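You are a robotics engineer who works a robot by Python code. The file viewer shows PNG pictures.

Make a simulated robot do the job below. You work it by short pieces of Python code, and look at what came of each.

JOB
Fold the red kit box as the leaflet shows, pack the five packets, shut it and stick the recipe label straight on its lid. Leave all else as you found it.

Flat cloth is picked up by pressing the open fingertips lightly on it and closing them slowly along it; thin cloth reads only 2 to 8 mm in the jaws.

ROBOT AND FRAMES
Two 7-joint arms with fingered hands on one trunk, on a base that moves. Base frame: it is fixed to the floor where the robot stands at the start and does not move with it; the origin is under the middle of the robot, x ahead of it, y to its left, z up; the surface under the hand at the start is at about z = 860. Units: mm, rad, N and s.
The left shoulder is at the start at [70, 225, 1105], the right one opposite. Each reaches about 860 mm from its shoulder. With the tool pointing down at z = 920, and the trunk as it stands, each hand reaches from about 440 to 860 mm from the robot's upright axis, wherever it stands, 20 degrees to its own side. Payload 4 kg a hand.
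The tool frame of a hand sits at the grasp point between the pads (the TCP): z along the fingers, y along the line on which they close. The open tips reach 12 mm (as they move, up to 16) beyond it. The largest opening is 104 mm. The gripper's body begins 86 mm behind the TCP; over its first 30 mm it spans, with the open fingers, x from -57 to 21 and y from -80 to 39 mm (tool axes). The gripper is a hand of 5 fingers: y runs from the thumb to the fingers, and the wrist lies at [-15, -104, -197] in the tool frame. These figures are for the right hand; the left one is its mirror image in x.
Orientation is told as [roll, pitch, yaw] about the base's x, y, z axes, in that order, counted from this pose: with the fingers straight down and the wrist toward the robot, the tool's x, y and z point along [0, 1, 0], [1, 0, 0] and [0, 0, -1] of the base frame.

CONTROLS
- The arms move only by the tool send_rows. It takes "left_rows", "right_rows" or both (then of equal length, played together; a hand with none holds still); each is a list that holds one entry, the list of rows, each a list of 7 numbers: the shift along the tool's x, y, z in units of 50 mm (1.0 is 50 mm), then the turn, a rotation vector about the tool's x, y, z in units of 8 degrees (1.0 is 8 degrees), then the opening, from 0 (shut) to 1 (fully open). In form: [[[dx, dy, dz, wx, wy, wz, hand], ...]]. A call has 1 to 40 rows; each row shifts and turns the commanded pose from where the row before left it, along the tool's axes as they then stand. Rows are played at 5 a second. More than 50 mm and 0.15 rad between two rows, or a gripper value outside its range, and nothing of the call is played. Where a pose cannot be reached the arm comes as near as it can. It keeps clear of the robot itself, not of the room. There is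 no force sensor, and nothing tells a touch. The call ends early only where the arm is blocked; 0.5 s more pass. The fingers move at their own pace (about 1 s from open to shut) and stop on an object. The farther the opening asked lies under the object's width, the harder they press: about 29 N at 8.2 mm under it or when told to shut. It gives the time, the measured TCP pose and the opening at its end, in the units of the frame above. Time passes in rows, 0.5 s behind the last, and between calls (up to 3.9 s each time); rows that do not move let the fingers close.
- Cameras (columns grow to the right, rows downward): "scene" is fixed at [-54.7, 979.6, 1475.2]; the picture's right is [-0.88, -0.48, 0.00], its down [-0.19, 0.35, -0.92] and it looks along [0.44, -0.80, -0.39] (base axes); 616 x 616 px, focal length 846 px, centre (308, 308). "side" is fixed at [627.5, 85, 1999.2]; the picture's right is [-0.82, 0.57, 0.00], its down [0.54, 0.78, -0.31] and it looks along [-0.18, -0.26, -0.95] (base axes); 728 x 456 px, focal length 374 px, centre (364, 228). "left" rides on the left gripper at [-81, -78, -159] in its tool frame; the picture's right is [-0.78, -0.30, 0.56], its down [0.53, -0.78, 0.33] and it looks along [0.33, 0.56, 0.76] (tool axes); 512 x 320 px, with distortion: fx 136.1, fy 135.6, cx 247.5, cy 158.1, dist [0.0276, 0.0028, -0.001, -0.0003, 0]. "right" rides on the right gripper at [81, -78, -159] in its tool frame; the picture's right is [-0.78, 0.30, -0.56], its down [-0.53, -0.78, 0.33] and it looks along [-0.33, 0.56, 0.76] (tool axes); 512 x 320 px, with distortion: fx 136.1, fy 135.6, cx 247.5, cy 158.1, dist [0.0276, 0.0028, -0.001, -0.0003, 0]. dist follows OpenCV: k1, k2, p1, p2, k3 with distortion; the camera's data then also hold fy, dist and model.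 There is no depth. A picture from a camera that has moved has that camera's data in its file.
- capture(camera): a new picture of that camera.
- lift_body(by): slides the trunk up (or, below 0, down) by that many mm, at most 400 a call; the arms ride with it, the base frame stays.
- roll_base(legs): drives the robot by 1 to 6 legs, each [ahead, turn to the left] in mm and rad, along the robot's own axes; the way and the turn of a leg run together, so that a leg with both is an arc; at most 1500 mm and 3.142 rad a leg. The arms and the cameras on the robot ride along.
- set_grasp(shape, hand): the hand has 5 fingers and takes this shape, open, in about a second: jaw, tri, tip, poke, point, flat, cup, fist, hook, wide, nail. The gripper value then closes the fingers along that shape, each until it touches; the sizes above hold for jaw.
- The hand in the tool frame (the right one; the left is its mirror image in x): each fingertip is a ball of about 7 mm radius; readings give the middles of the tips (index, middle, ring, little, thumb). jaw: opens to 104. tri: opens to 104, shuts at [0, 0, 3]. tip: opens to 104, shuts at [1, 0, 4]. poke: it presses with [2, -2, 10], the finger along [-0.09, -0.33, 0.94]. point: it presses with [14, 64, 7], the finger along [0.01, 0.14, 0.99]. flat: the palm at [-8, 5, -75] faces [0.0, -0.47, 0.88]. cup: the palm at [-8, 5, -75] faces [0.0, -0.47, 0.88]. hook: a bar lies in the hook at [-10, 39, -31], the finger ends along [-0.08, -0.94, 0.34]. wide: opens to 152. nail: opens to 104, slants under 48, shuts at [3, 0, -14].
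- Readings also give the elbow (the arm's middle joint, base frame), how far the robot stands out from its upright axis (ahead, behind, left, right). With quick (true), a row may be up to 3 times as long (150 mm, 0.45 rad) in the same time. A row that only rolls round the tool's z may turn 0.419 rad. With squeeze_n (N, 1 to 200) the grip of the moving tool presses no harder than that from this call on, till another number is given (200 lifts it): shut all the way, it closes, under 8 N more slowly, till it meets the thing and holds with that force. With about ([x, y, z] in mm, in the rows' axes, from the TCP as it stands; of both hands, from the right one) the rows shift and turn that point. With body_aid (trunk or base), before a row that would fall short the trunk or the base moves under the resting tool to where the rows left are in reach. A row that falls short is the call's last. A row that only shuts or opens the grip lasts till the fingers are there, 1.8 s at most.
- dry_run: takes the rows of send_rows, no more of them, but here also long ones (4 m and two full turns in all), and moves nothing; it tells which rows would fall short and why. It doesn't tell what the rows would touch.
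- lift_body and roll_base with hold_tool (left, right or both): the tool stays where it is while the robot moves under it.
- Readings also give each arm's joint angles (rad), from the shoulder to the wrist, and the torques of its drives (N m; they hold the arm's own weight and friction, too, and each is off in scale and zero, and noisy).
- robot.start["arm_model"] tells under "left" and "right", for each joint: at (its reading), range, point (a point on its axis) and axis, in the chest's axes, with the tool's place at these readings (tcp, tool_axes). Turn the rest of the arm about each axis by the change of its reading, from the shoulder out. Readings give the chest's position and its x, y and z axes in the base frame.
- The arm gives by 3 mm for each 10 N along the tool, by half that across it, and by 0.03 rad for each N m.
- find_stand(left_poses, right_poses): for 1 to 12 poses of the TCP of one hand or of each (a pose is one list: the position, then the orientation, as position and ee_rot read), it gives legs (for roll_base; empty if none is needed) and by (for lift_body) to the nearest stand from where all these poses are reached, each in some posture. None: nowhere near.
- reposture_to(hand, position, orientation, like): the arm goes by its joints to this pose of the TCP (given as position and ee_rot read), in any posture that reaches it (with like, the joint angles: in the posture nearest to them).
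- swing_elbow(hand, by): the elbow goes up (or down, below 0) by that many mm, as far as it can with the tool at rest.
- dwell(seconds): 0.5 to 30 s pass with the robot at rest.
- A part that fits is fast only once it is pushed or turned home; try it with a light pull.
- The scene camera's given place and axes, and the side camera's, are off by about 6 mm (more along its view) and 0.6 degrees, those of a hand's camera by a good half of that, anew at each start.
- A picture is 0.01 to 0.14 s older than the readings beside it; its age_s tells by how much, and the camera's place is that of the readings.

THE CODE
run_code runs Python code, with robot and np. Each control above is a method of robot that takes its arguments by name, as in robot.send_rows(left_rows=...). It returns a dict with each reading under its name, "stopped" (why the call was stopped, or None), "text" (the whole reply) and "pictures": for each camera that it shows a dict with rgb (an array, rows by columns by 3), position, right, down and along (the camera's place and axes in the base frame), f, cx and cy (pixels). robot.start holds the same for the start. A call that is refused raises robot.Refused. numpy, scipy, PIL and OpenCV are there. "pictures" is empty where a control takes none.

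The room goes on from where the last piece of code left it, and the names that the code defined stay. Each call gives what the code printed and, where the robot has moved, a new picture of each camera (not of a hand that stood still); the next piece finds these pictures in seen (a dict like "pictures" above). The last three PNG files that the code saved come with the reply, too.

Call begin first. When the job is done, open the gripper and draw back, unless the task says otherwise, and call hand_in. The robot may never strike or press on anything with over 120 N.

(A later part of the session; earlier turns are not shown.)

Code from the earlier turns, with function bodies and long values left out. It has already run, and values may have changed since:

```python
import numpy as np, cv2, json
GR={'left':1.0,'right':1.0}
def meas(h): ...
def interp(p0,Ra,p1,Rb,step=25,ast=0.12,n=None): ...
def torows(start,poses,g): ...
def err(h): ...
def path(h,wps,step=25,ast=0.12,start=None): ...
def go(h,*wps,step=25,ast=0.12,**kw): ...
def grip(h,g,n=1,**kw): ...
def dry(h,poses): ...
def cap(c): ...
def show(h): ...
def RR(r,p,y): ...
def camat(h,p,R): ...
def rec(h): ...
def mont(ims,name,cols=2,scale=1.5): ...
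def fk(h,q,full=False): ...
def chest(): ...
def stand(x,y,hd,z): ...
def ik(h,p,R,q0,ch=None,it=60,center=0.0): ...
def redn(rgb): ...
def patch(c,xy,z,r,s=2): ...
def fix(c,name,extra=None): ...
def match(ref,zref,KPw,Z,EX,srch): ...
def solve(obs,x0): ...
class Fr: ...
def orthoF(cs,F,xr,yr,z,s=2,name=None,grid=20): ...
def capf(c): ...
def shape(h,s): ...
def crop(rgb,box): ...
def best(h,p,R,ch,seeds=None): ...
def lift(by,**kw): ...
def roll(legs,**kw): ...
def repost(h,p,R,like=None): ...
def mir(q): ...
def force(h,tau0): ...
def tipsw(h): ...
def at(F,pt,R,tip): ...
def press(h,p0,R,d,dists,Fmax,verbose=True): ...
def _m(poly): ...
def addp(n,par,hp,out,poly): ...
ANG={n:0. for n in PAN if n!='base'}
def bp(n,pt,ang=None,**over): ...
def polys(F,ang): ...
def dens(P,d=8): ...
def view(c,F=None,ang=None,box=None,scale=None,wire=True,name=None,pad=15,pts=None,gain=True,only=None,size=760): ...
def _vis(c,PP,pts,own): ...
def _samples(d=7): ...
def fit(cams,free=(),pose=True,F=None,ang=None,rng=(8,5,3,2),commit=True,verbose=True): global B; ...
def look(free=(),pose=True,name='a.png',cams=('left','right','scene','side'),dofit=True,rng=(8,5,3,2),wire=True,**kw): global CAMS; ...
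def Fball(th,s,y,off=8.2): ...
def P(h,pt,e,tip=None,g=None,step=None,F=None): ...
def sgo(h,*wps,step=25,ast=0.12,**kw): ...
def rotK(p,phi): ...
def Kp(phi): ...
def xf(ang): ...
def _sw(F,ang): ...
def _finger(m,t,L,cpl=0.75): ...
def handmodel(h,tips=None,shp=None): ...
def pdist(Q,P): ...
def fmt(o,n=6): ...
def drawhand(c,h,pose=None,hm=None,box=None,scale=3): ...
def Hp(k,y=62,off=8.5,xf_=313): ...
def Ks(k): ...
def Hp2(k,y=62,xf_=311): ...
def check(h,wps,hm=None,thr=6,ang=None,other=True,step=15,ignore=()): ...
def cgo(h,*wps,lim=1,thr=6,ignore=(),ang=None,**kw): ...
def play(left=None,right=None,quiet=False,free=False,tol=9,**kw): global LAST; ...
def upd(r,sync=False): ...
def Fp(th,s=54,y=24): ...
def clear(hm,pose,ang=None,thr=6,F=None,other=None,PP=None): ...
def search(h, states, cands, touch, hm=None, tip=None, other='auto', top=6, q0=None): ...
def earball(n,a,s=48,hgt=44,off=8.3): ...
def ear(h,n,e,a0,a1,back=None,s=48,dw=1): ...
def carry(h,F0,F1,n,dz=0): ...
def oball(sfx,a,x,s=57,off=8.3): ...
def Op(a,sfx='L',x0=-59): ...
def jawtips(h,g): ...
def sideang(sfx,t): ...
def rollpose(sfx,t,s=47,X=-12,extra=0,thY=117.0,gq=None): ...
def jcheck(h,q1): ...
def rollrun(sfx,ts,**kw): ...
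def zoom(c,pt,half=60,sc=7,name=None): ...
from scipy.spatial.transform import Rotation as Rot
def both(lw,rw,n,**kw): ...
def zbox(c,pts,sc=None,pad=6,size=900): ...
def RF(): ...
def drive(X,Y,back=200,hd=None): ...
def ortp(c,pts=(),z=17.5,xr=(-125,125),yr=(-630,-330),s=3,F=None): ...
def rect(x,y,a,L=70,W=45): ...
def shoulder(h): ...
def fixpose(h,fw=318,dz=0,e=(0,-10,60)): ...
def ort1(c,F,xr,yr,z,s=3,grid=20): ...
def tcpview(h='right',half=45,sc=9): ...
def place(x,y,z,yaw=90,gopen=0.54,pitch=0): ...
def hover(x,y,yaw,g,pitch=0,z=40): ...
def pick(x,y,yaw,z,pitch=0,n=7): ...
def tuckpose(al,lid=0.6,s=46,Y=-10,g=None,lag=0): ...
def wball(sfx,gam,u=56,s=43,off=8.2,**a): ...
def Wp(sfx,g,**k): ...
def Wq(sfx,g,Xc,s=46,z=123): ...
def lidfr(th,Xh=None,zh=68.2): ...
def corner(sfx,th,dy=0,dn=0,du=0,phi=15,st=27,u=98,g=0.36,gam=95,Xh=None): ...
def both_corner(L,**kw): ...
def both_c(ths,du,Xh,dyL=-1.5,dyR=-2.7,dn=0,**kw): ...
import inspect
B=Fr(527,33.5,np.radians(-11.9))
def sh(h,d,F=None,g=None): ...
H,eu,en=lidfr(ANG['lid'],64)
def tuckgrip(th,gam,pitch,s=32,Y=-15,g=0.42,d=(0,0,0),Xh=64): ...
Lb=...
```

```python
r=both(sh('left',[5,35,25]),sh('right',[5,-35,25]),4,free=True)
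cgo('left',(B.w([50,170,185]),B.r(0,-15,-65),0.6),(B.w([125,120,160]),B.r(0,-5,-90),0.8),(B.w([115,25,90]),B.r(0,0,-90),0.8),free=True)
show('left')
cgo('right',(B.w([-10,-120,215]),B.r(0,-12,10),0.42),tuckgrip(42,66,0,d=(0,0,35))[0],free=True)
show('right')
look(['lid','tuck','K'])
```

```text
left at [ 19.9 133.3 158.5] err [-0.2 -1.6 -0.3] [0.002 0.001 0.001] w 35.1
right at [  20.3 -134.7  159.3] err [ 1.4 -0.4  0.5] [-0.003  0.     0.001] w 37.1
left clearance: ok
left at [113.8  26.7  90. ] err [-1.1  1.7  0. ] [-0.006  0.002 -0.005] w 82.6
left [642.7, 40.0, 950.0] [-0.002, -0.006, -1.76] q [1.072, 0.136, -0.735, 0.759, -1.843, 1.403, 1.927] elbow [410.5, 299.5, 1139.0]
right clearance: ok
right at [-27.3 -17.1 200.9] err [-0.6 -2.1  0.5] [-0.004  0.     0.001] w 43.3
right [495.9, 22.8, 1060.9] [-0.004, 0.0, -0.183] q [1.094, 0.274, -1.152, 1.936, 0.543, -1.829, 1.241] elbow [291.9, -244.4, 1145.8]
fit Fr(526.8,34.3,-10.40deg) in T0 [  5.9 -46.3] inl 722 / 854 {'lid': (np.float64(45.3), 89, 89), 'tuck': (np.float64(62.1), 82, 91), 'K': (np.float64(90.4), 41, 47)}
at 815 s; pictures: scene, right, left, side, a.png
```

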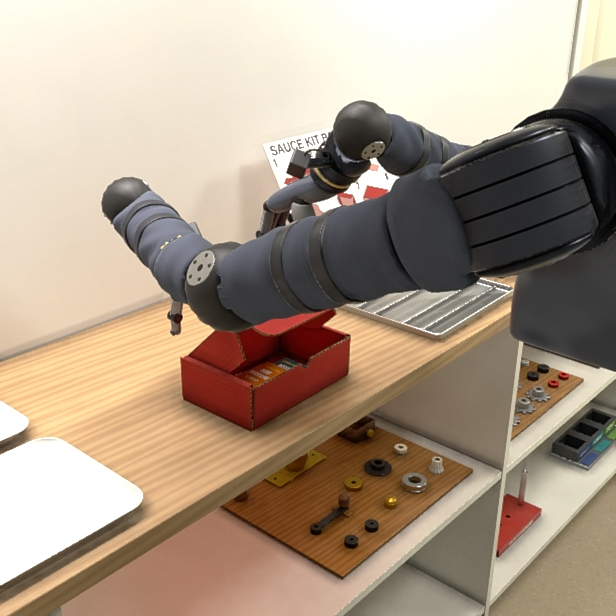

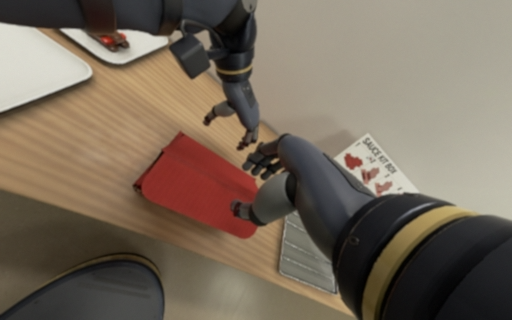

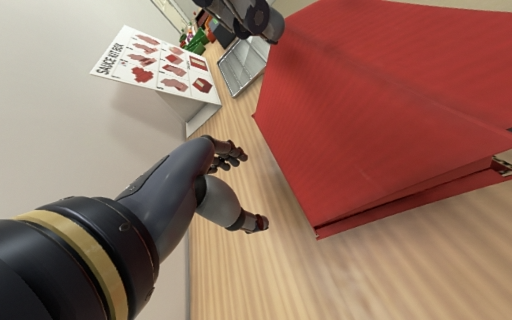

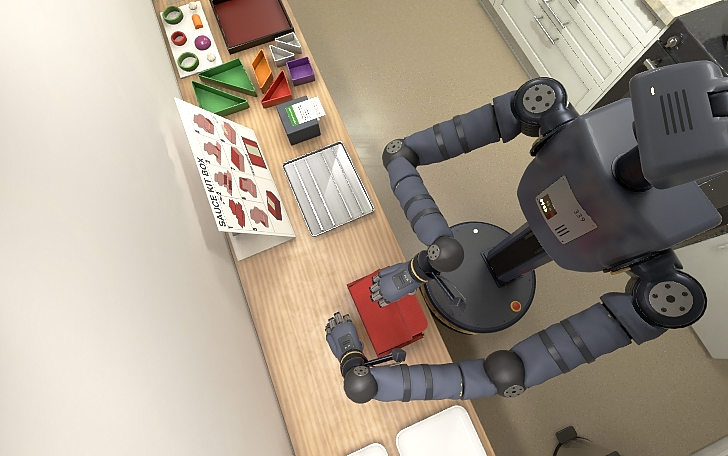

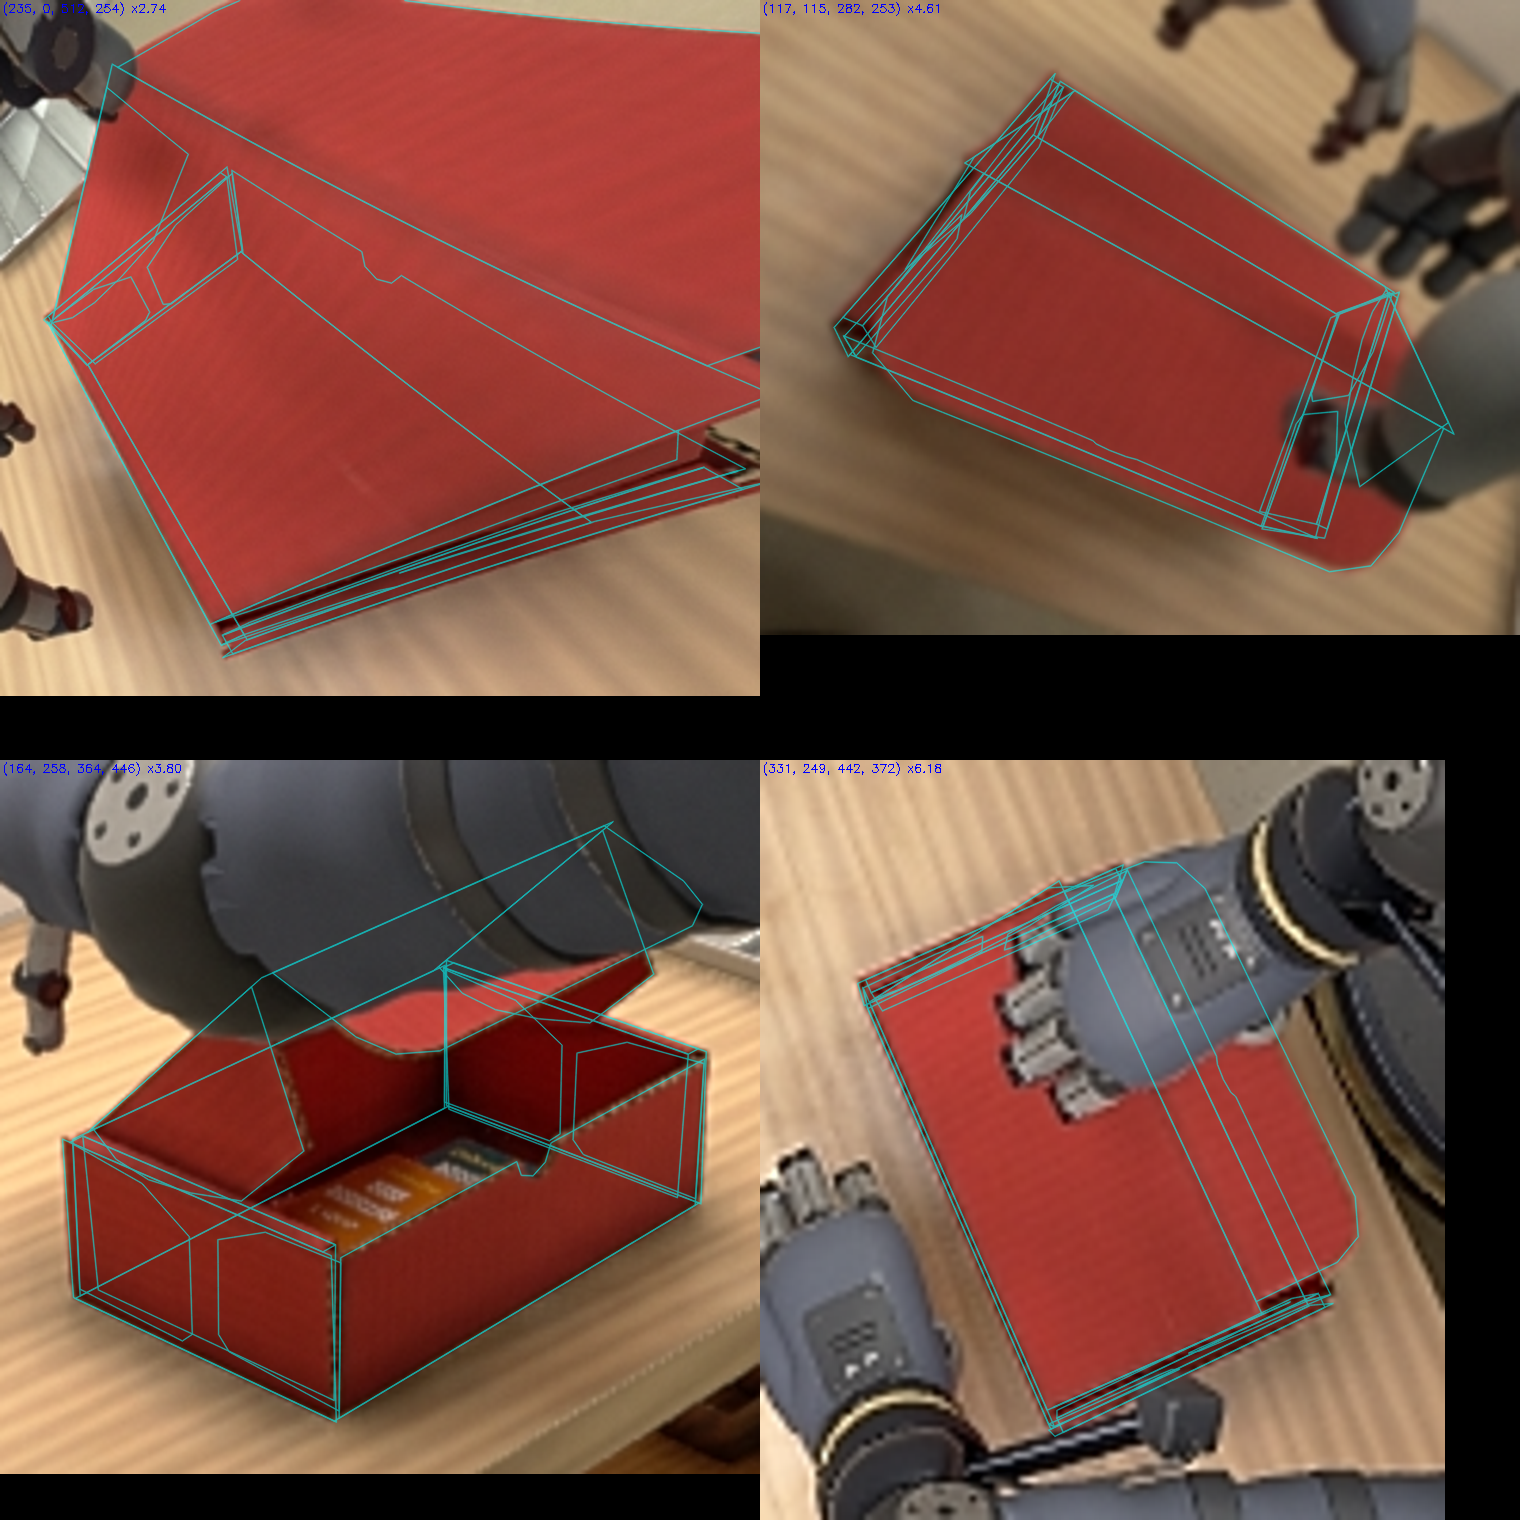

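```python
Rb=B.R@Rot.from_euler('y',8,degrees=True).as_matrix()@B.R.T@B.r(0,0,-86.5)
tp=jawtips('left',0.8); mid=(tp[0]+tp[4])/2
pb=B.w([76.5,10,45])-Rb@mid
cgo('left',(pb+B.R@np.array([14,0,0.]),Rb,0.8),free=True)
go('left',(pb,Rb,0.8),step=4)
print(np.round([B.b(t) for t in tipsw('left')],1))
Xh=65.5
w=tuckgrip(45,63,0,d=(-1.5,0,4),Xh=Xh); print(w[1])
check('right',[w[0]])
go('right',w[0],step=8)
print(np.round([B.b(t) for t in tipsw('right')],1))
look(['lid','tuck'])
```

```text
left clearance: ok
left at [94.1  8.2 46. ] err [ 0.1 -1.6 -1.8] [0.    0.004 0.003] w 82.6
left at [79.2 10.5 48.6] err [-0.8  0.8  0.8] [0.003 0.002 0.001] w 82.6
[[ 75.1 -37.7  44.5]
 [ 92.8 -38.   41.7]
 [110.3 -36.6  43.8]
 [125.8 -34.8  56.8]
 [ 76.4  59.7  46.2]]
{'T': array([-61., 162.]), 'Iu': 114, 'In': np.float64(8.8), 'tip': array([-85.4, 141. ])}
right clearance: th3/tuck:5@2
right at [-32.3 -14.1 163.7] err [-0.7  0.9 -1. ] [-0.004 -0.002 -0.001] w 43.4
[[ -3.5  -7.6 158.8]
 [ -3.3 -25.8 160.2]
 [ -3.4 -43.  164.4]
 [ -1.2 -57.4 176. ]
 [-62.1 -13.5 160.8]]
fit Fr(526.3,35.0,-10.47deg) in T0 [  5.2 -45.7] inl 600 / 735 {'lid': (np.float64(41.4), 73, 76), 'tuck': (np.float64(65.7), 82, 93)}
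at 818 s; pictures: scene, right, left, side, a.png
```

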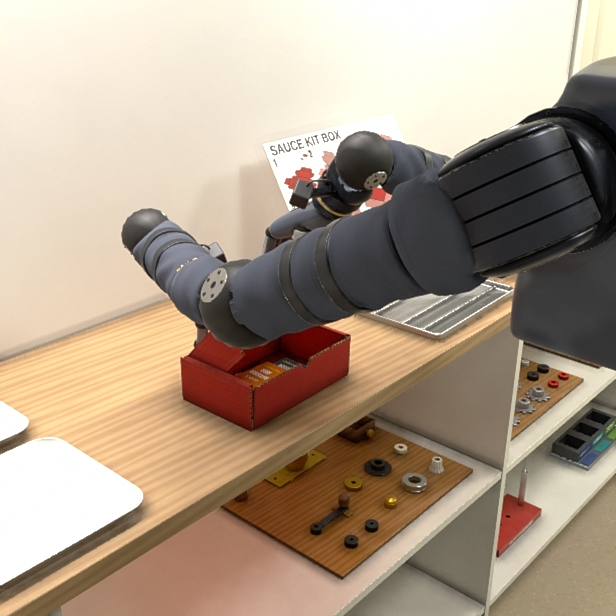

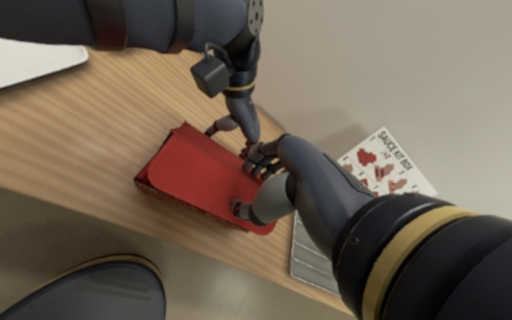

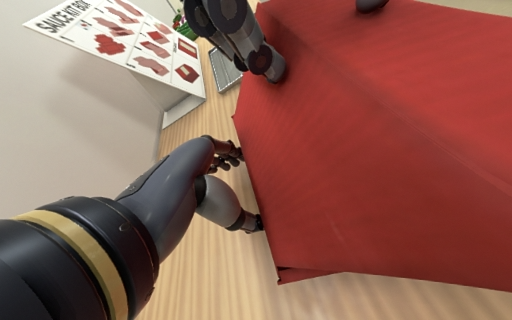

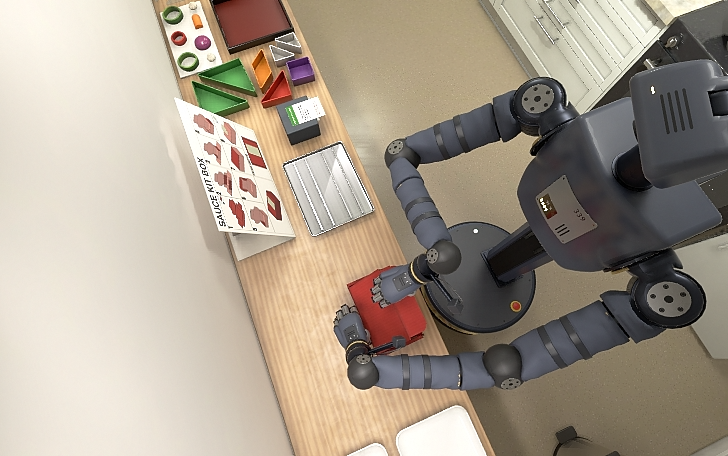

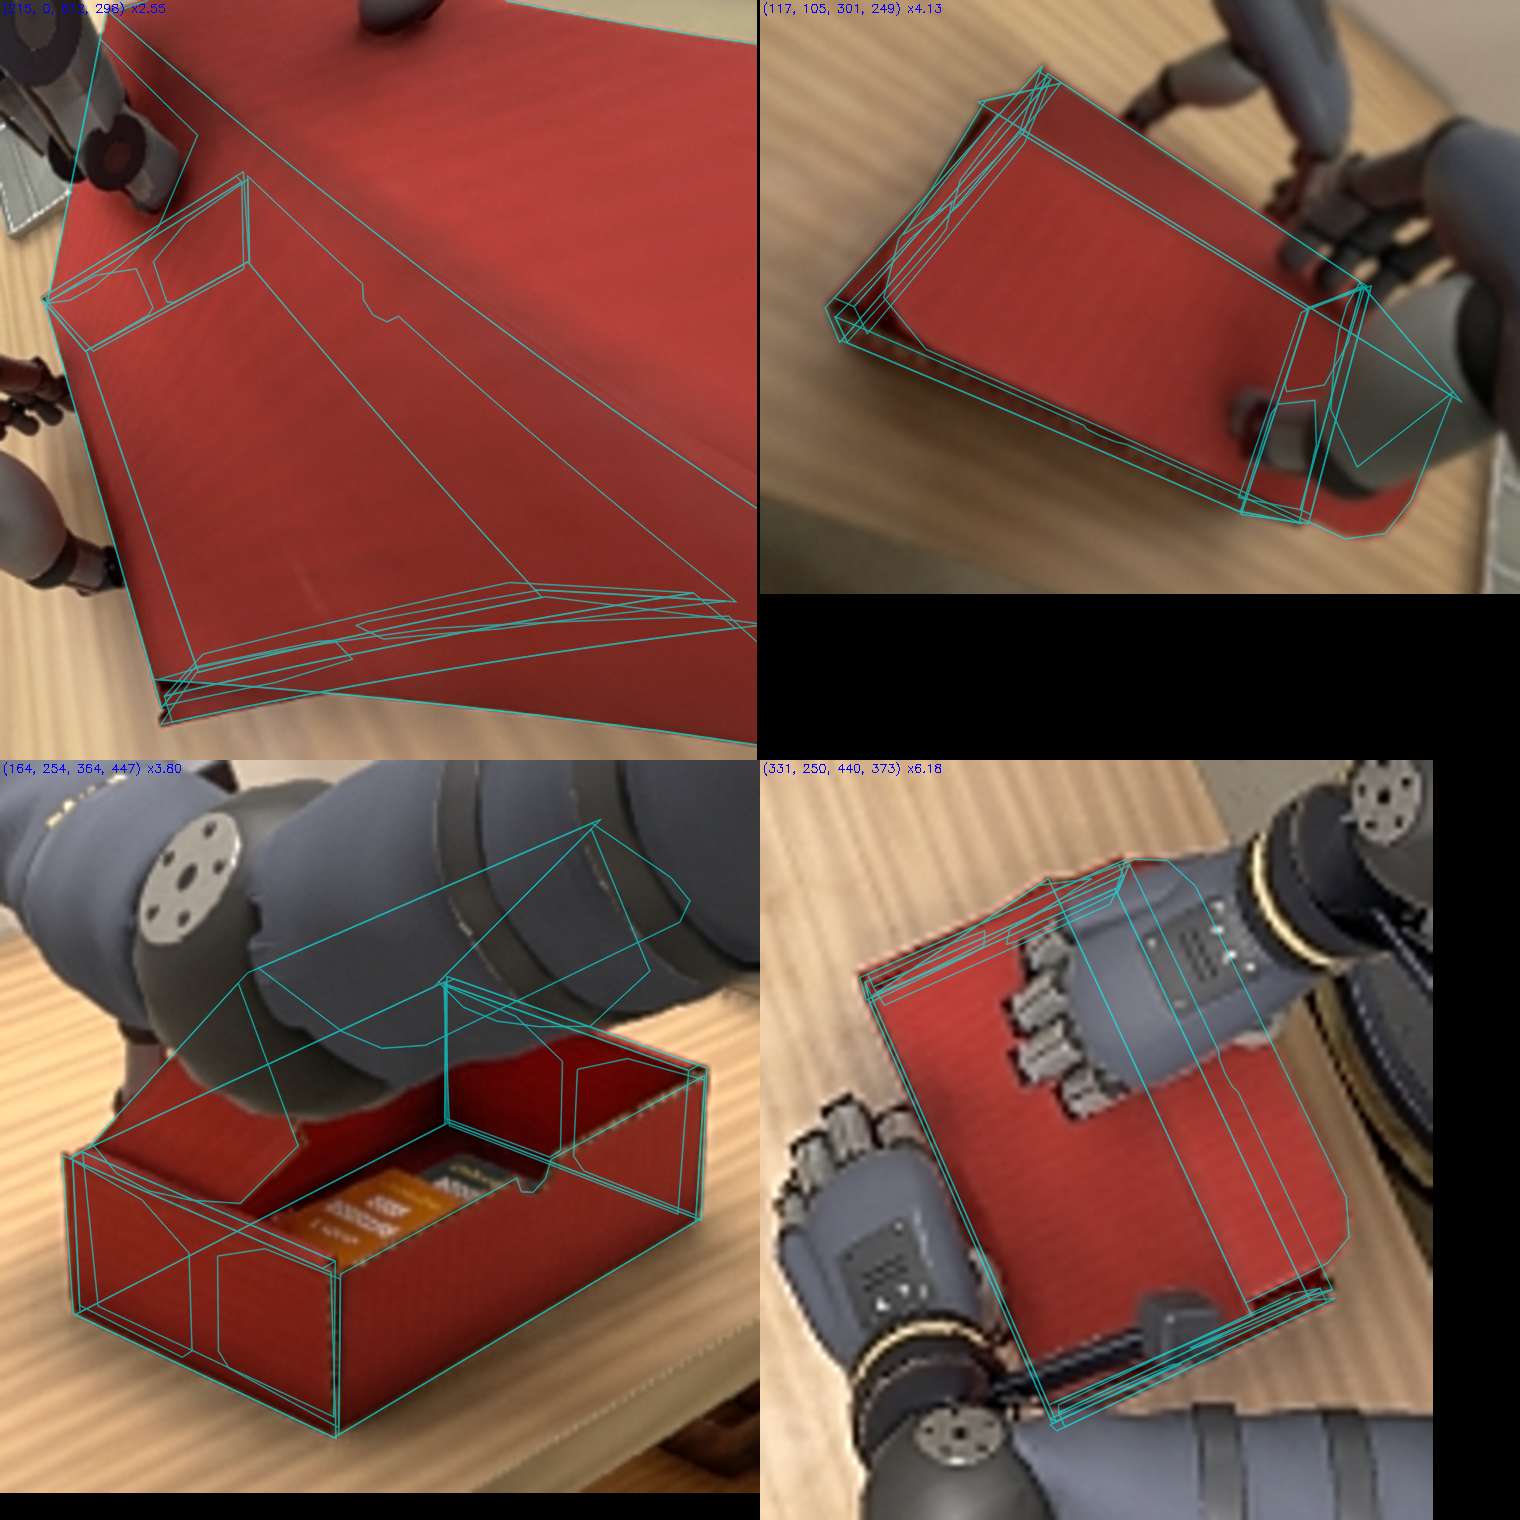

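```python
show('left')
r=robot.swing_elbow(hand='left',by=160); upd(r); show('left'); print(r['stopped'])
print(np.round([B.b(t) for t in tipsw('left')],1))
look(['lid','tuck'])
```

```text
left [606.6, 30.0, 908.6] [-0.141, 0.009, -1.691] q [1.0, 0.11, -0.759, 0.75, -1.843, 1.389, 2.042] elbow [396.6, 290.5, 1118.8]
left [606.9, 30.1, 908.5] [-0.141, 0.012, -1.688] q [1.548, 0.075, -2.499, 0.742, -0.003, 0.915, 1.655] elbow [440.3, 270.9, 1263.4]
None
[[ 76.2 -38.4  44.4]
 [ 94.  -38.6  41.6]
 [111.5 -37.2  43.6]
 [127.  -35.3  56.7]
 [ 76.4  60.2  45.7]]
fit Fr(526.2,35.1,-10.49deg) in T0 [  5.1 -45.7] inl 715 / 841 {'lid': (np.float64(41.9), 77, 83), 'tuck': (np.float64(64.8), 129, 140)}
at 821 s; pictures: scene, side, a.png
```

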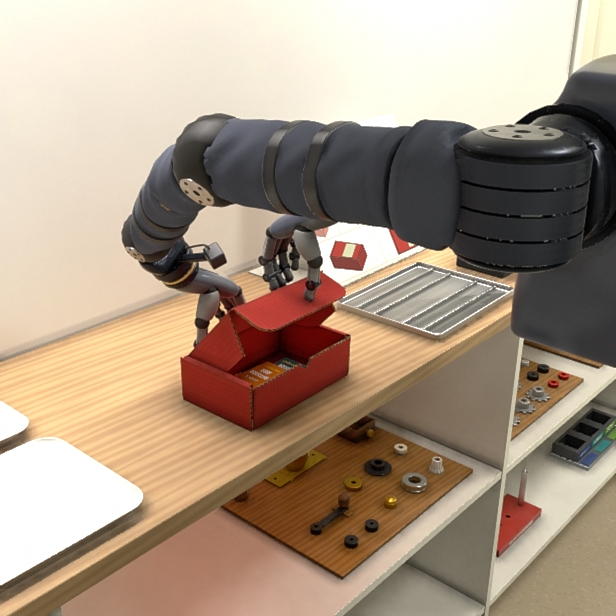

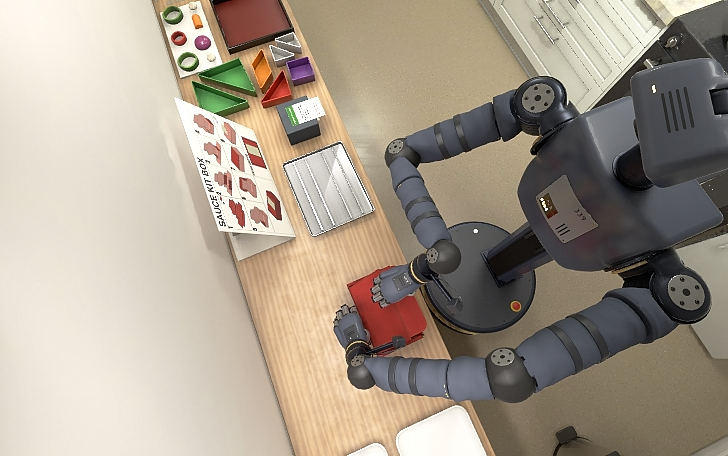

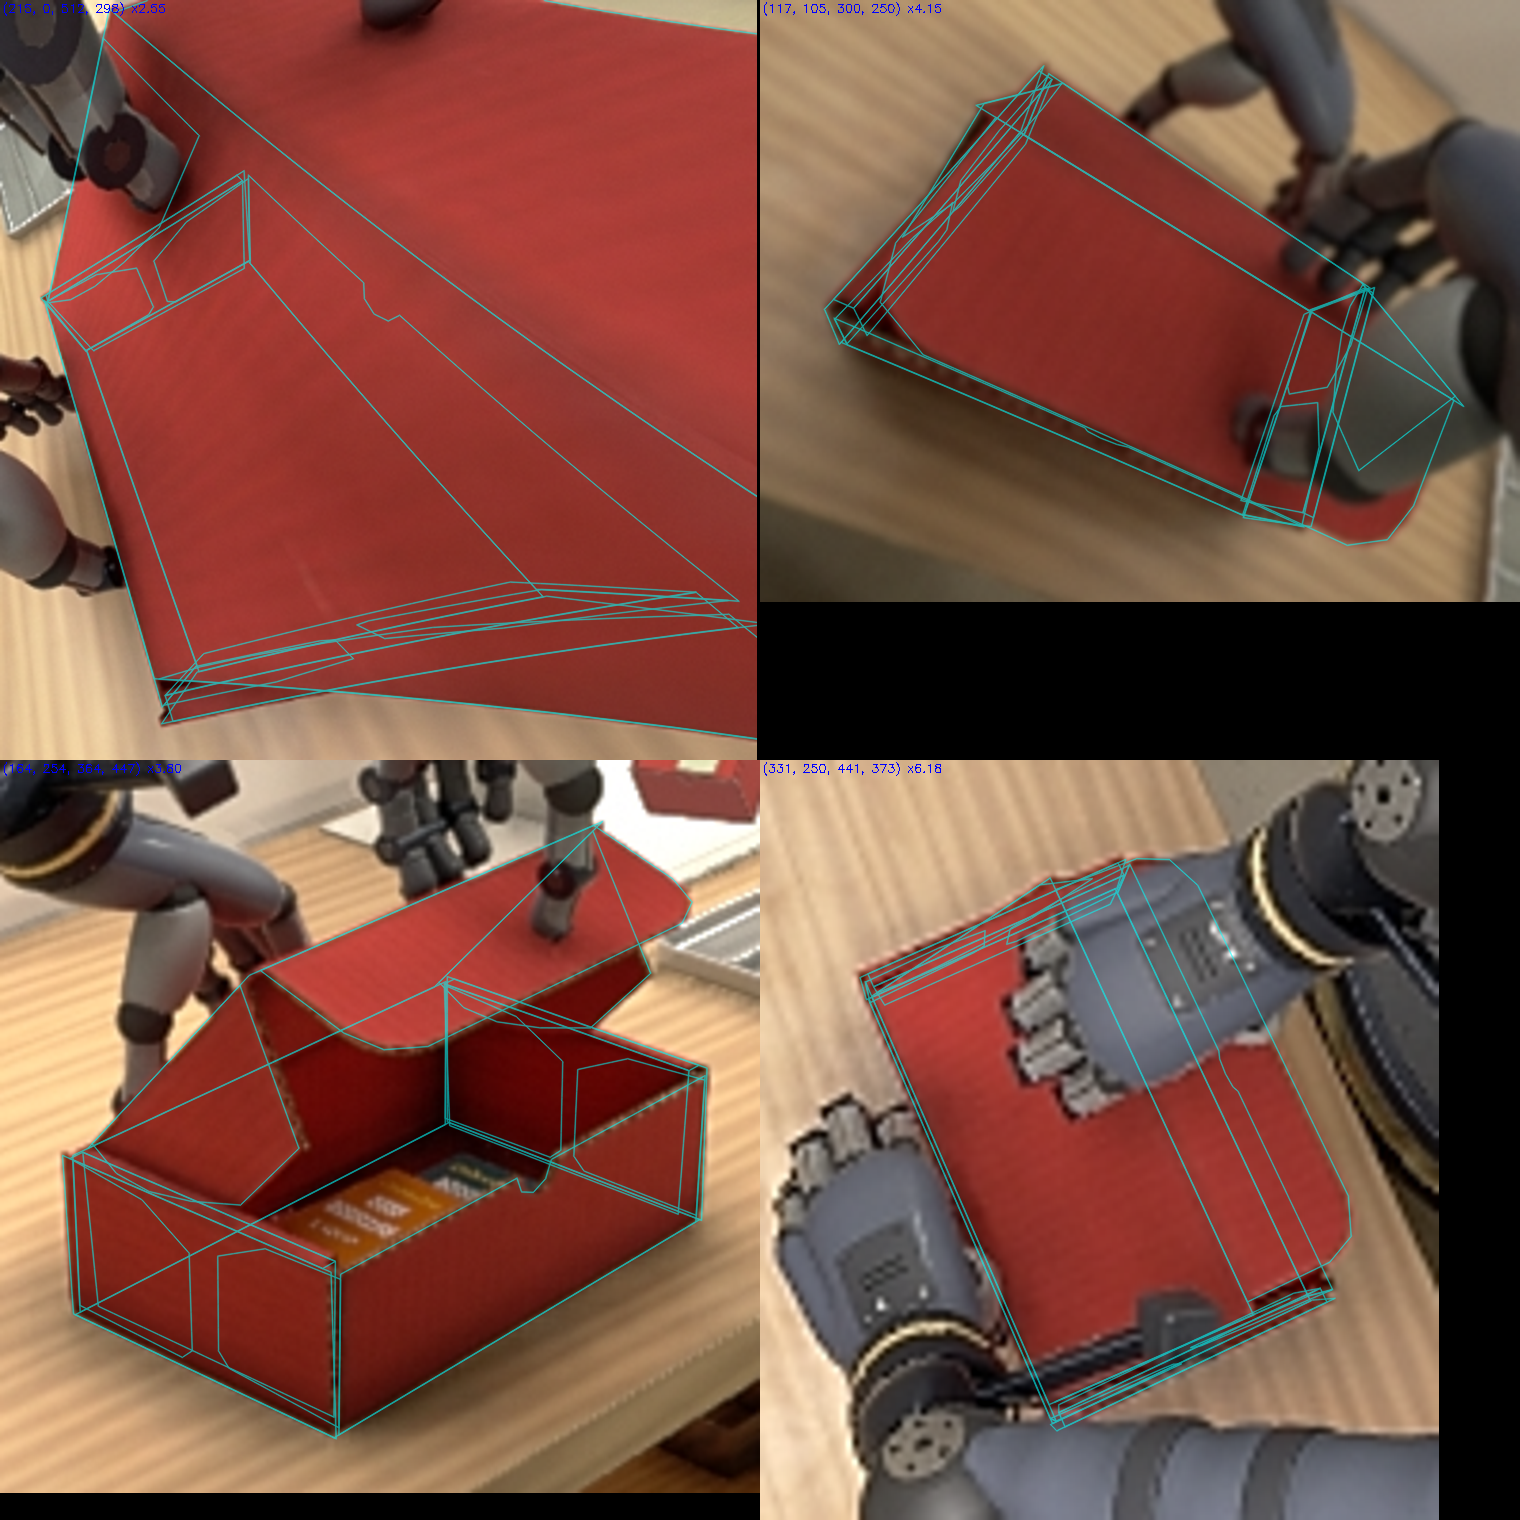

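```python
Xh=66.2
st=[(42.3,64.8,0,(0,0,3)),(42.3,65,0,0),(43,70,0,0),(44,75,0,0),(45,80,-1,0),(46,85,-3,0),(47,90,-4,0),(48,95,-6,0),(49,100,-8,0),(50,104,-10,0)]
W=[tuckgrip(a,b,c,s=34,d=(d if d else (0,0,0)),Xh=Xh) for a,b,c,d in st]
for w in W: print(w[1])
r=play(right=[w[0] for w in W for _ in (0,)],tol=15)
ANG['lid']=49.6; ANG['tuck']=103
look(['lid','tuck'])
print(np.round([B.b(t) for t in tipsw('right')],1))
```

```text
{'T': array([-56., 165.]), 'Iu': 114, 'In': np.float64(8.5), 'tip': array([-80.6, 146.1])}
{'T': array([-56., 162.]), 'Iu': 112, 'In': np.float64(6.4), 'tip': array([-80.5, 145.9])}
{'T': array([-57., 158.]), 'Iu': 109, 'In': np.float64(4.1), 'tip': array([-79.5, 139.1])}
{'T': array([-58., 152.]), 'Iu': 106, 'In': np.float64(1.8), 'tip': array([-78.3, 131.7])}
{'T': array([-58., 147.]), 'Iu': 103, 'In': np.float64(0.5), 'tip': array([-76.5, 124.6])}
{'T': array([-58., 142.]), 'Iu': 101, 'In': np.float64(0.1), 'tip': array([-74.1, 117.8])}
{'T': array([-58., 138.]), 'Iu': 98, 'In': np.float64(-0.8), 'tip': array([-71.2, 111.5])}
{'T': array([-57., 133.]), 'Iu': 96, 'In': np.float64(-0.7), 'tip': array([-67.7, 105.7])}
{'T': array([-56., 129.]), 'Iu': 94, 'In': np.float64(-0.3), 'tip': array([-63.8, 100.3])}
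{'T': array([-56., 125.]), 'Iu': 92, 'In': np.float64(0.3), 'tip': array([-60.6,  96. ])}
right at [-29.1 -13.6 132.7] err [-1.8  1.4  0.2] [0.001 0.004 0.007] w 45.6
fit Fr(528.3,35.6,-10.47deg) in T0 [  7.1 -44.8] inl 694 / 840 {'lid': (np.float64(52.1), 72, 82), 'tuck': (np.float64(92.7), 140, 165)}
[[ -1.9  -7.6 132.7]
 [ -1.8 -25.8 134. ]
 [ -2.5 -43.1 138.1]
 [ -2.1 -57.6 149.9]
 [-61.1 -14.3 124.1]]
at 824 s; pictures: scene, right, side, a.png
```

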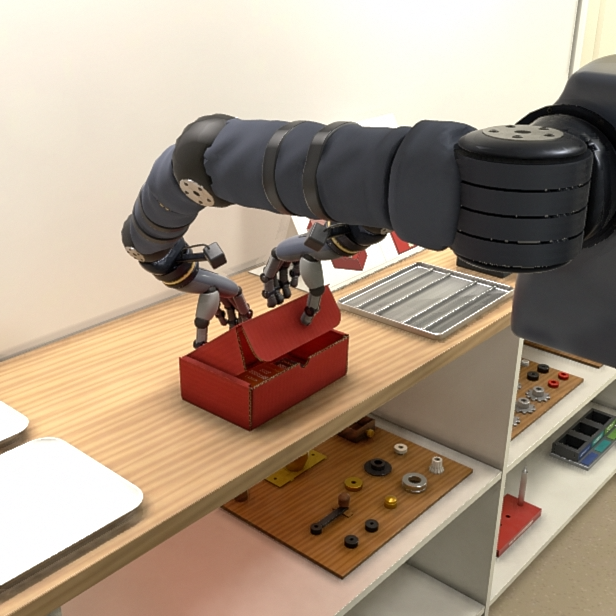

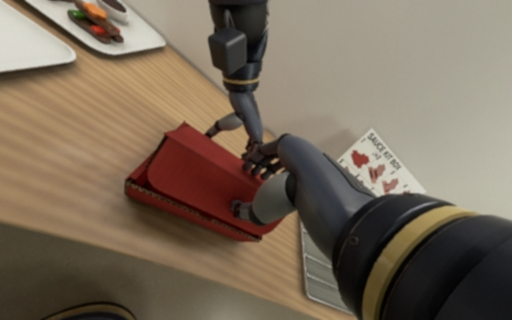

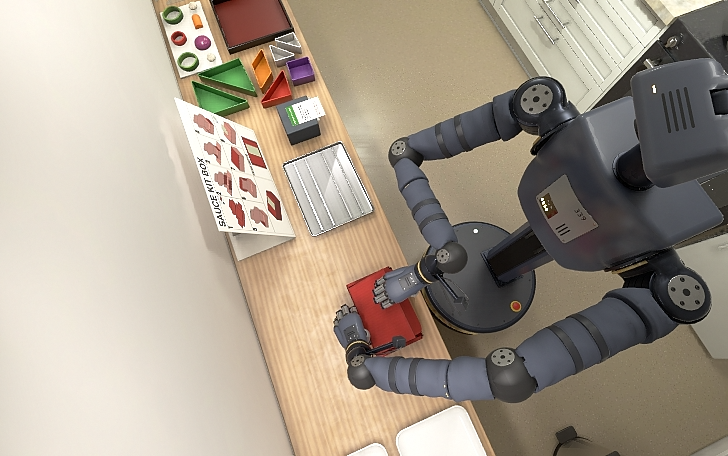

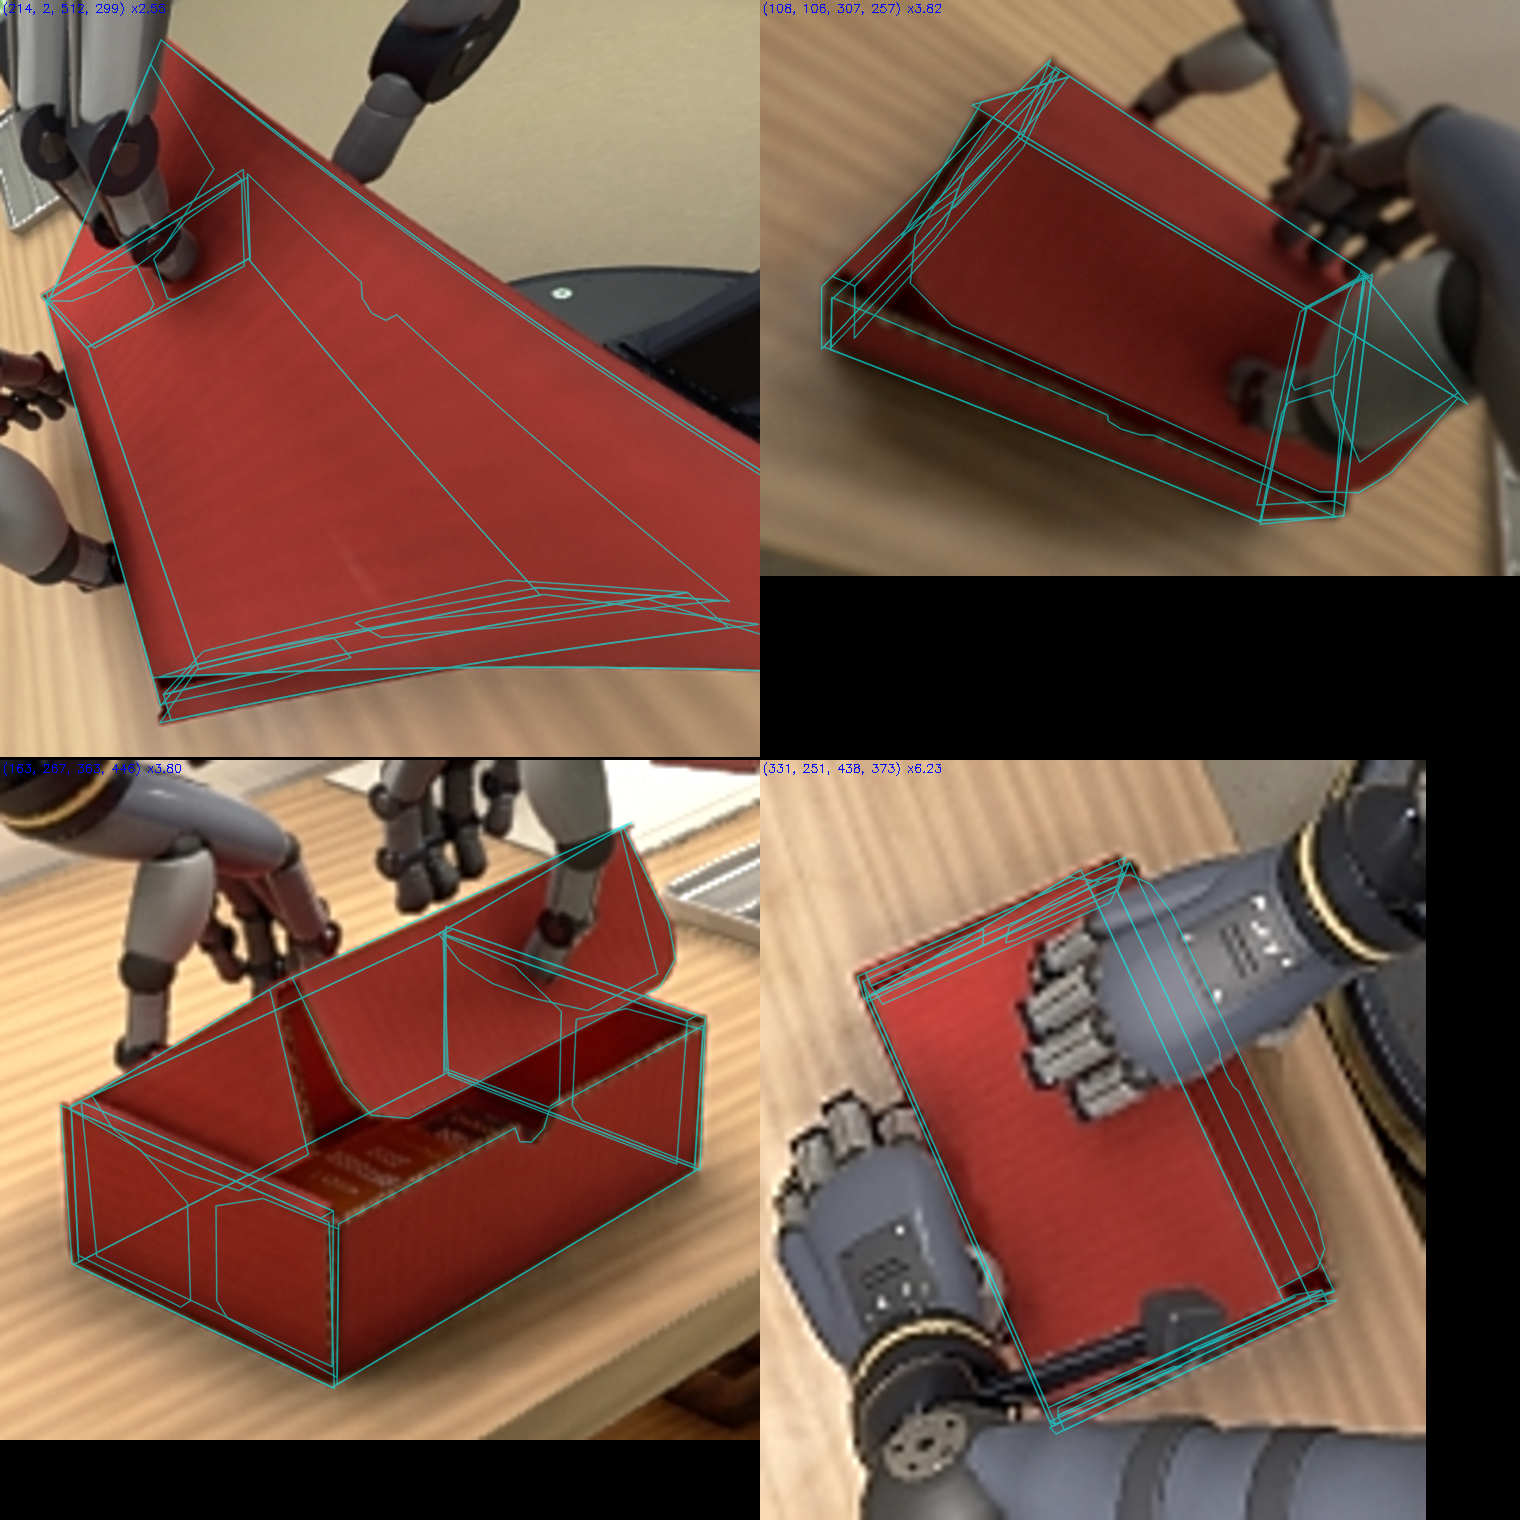

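```python
st=[(52,103,-12),(53.5,105,-14),(55,106,-17),(56.5,106,-19),(58,106,-21)]
W=[tuckgrip(a,b,c,s=34,d=(3.5,0,0),Xh=Xh) for a,b,c in st]
for w in W: print(w[1])
r=play(right=[w[0] for w in W],tol=15)
ANG['lid']=58; ANG['tuck']=103
look(['lid','tuck'])
def tipxz():
    return np.round(B.b(bp('tuck',[326,0,0])) if False else 0)
print(np.round([B.b(t) for t in tipsw('right')],1)); print(bp('tuck',[326,0,0]))
```

```text
{'T': array([-55., 121.]), 'Iu': 90, 'In': np.float64(2.4), 'tip': array([-62.4,  92. ])}
{'T': array([-55., 117.]), 'Iu': 89, 'In': np.float64(2.7), 'tip': array([-61. ,  87.8])}
{'T': array([-56., 113.]), 'Iu': 89, 'In': np.float64(3.6), 'tip': array([-60.5,  84.1])}
{'T': array([-57., 110.]), 'Iu': 90, 'In': np.float64(3.9), 'tip': array([-60.8,  80.8])}
{'T': array([-58., 107.]), 'Iu': 90, 'In': np.float64(4.1), 'tip': array([-61.1,  77.5])}
right at [-34.  -15.8 120. ] err [-2.5 -0.8  0.3] [0.004 0.007 0.008] w 44.1
fit Fr(528.7,35.4,-10.41deg) in T0 [  7.6 -44.8] inl 728 / 902 {'lid': (np.float64(57.7), 102, 110), 'tuck': (np.float64(104.8), 129, 161)}
[[ -5.8  -8.9 125.6]
 [ -6.  -27.2 126.8]
 [ -7.4 -44.4 130.5]
 [ -9.2 -58.9 142.2]
 [-60.2 -15.9 106.9]]
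[-62.0586452    0.          77.88858198]
at 825 s; pictures: scene, right, side, a.png
```

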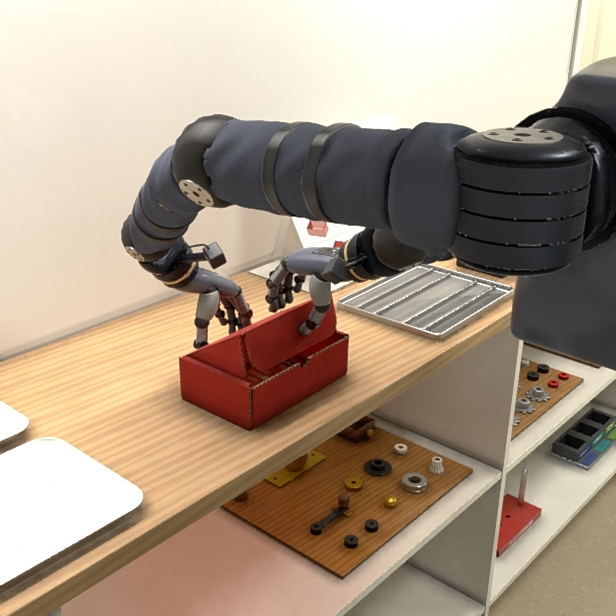

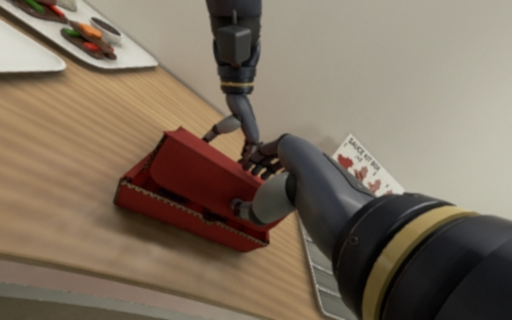

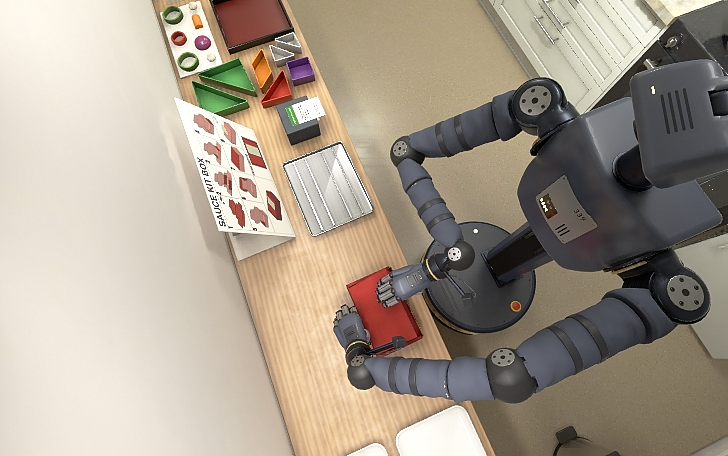

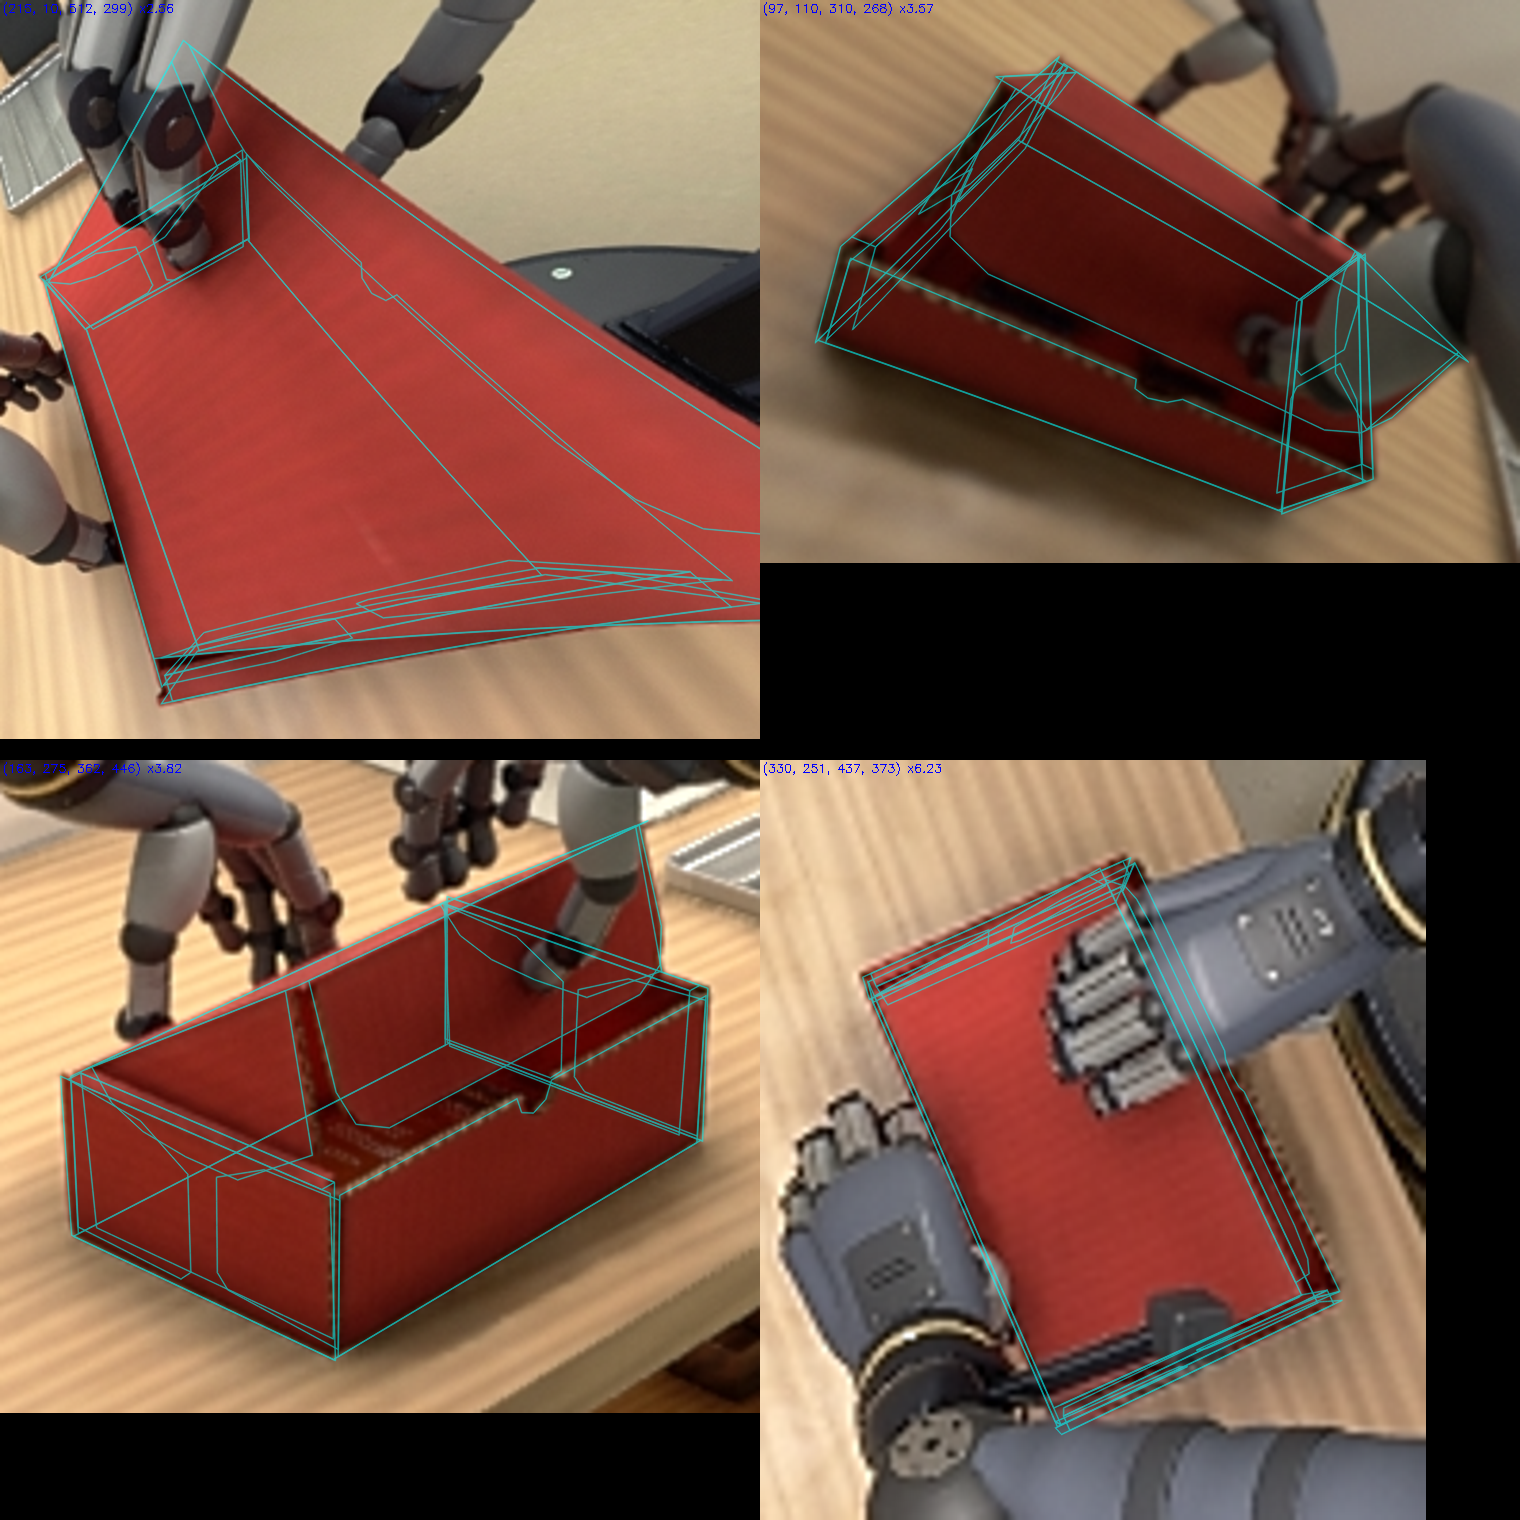

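```python
st=[(60,105.5,-22),(62,105,-23.5),(64,105,-25),(66,104,-27),(68,102.5,-28.5),(70,101,-30)]
W=[tuckgrip(a,b,c,s=34,d=(3,0,0),Xh=Xh) for a,b,c in st]
for w in W: print(w[1])
r=play(right=[w[0] for w in W],tol=15)
ANG['lid']=69.5; ANG['tuck']=101
look(['lid','tuck'])
print(np.round([B.b(t) for t in tipsw('right')],1)); print(bp('tuck',[326,0,0]))
```

```text
{'T': array([-60., 102.]), 'Iu': 90, 'In': np.float64(3.1), 'tip': array([-61.9,  73.2])}
{'T': array([-61.,  98.]), 'Iu': 90, 'In': np.float64(2.7), 'tip': array([-62.5,  68.8])}
{'T': array([-62.,  93.]), 'Iu': 89, 'In': np.float64(2.3), 'tip': array([-62.5,  64.3])}
{'T': array([-64.,  89.]), 'Iu': 90, 'In': np.float64(2.2), 'tip': array([-63.3,  60. ])}
{'T': array([-65.,  85.]), 'Iu': 90, 'In': np.float64(1.7), 'tip': array([-64.6,  55.7])}
{'T': array([-66.,  80.]), 'Iu': 91, 'In': np.float64(1.3), 'tip': array([-65.7,  51.4])}
right at [-43.2 -16.1  97.9] err [-0.8 -1.2  0.6] [0.007 0.005 0.005] w 44.6
fit Fr(528.0,35.8,-10.46deg) in T0 [  6.8 -44.6] inl 680 / 860 {'lid': (np.float64(68.7), 98, 108), 'tuck': (np.float64(101.1), 95, 108)}
[[-15.1  -9.7 107.9]
 [-15.4 -27.9 109.1]
 [-17.5 -45.1 112.4]
 [-21.1 -59.7 123.6]
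 [-66.9 -16.4  80.2]]
[-65.43906451   0.          53.63291806]
at 827 s; pictures: scene, right, side, a.png
```

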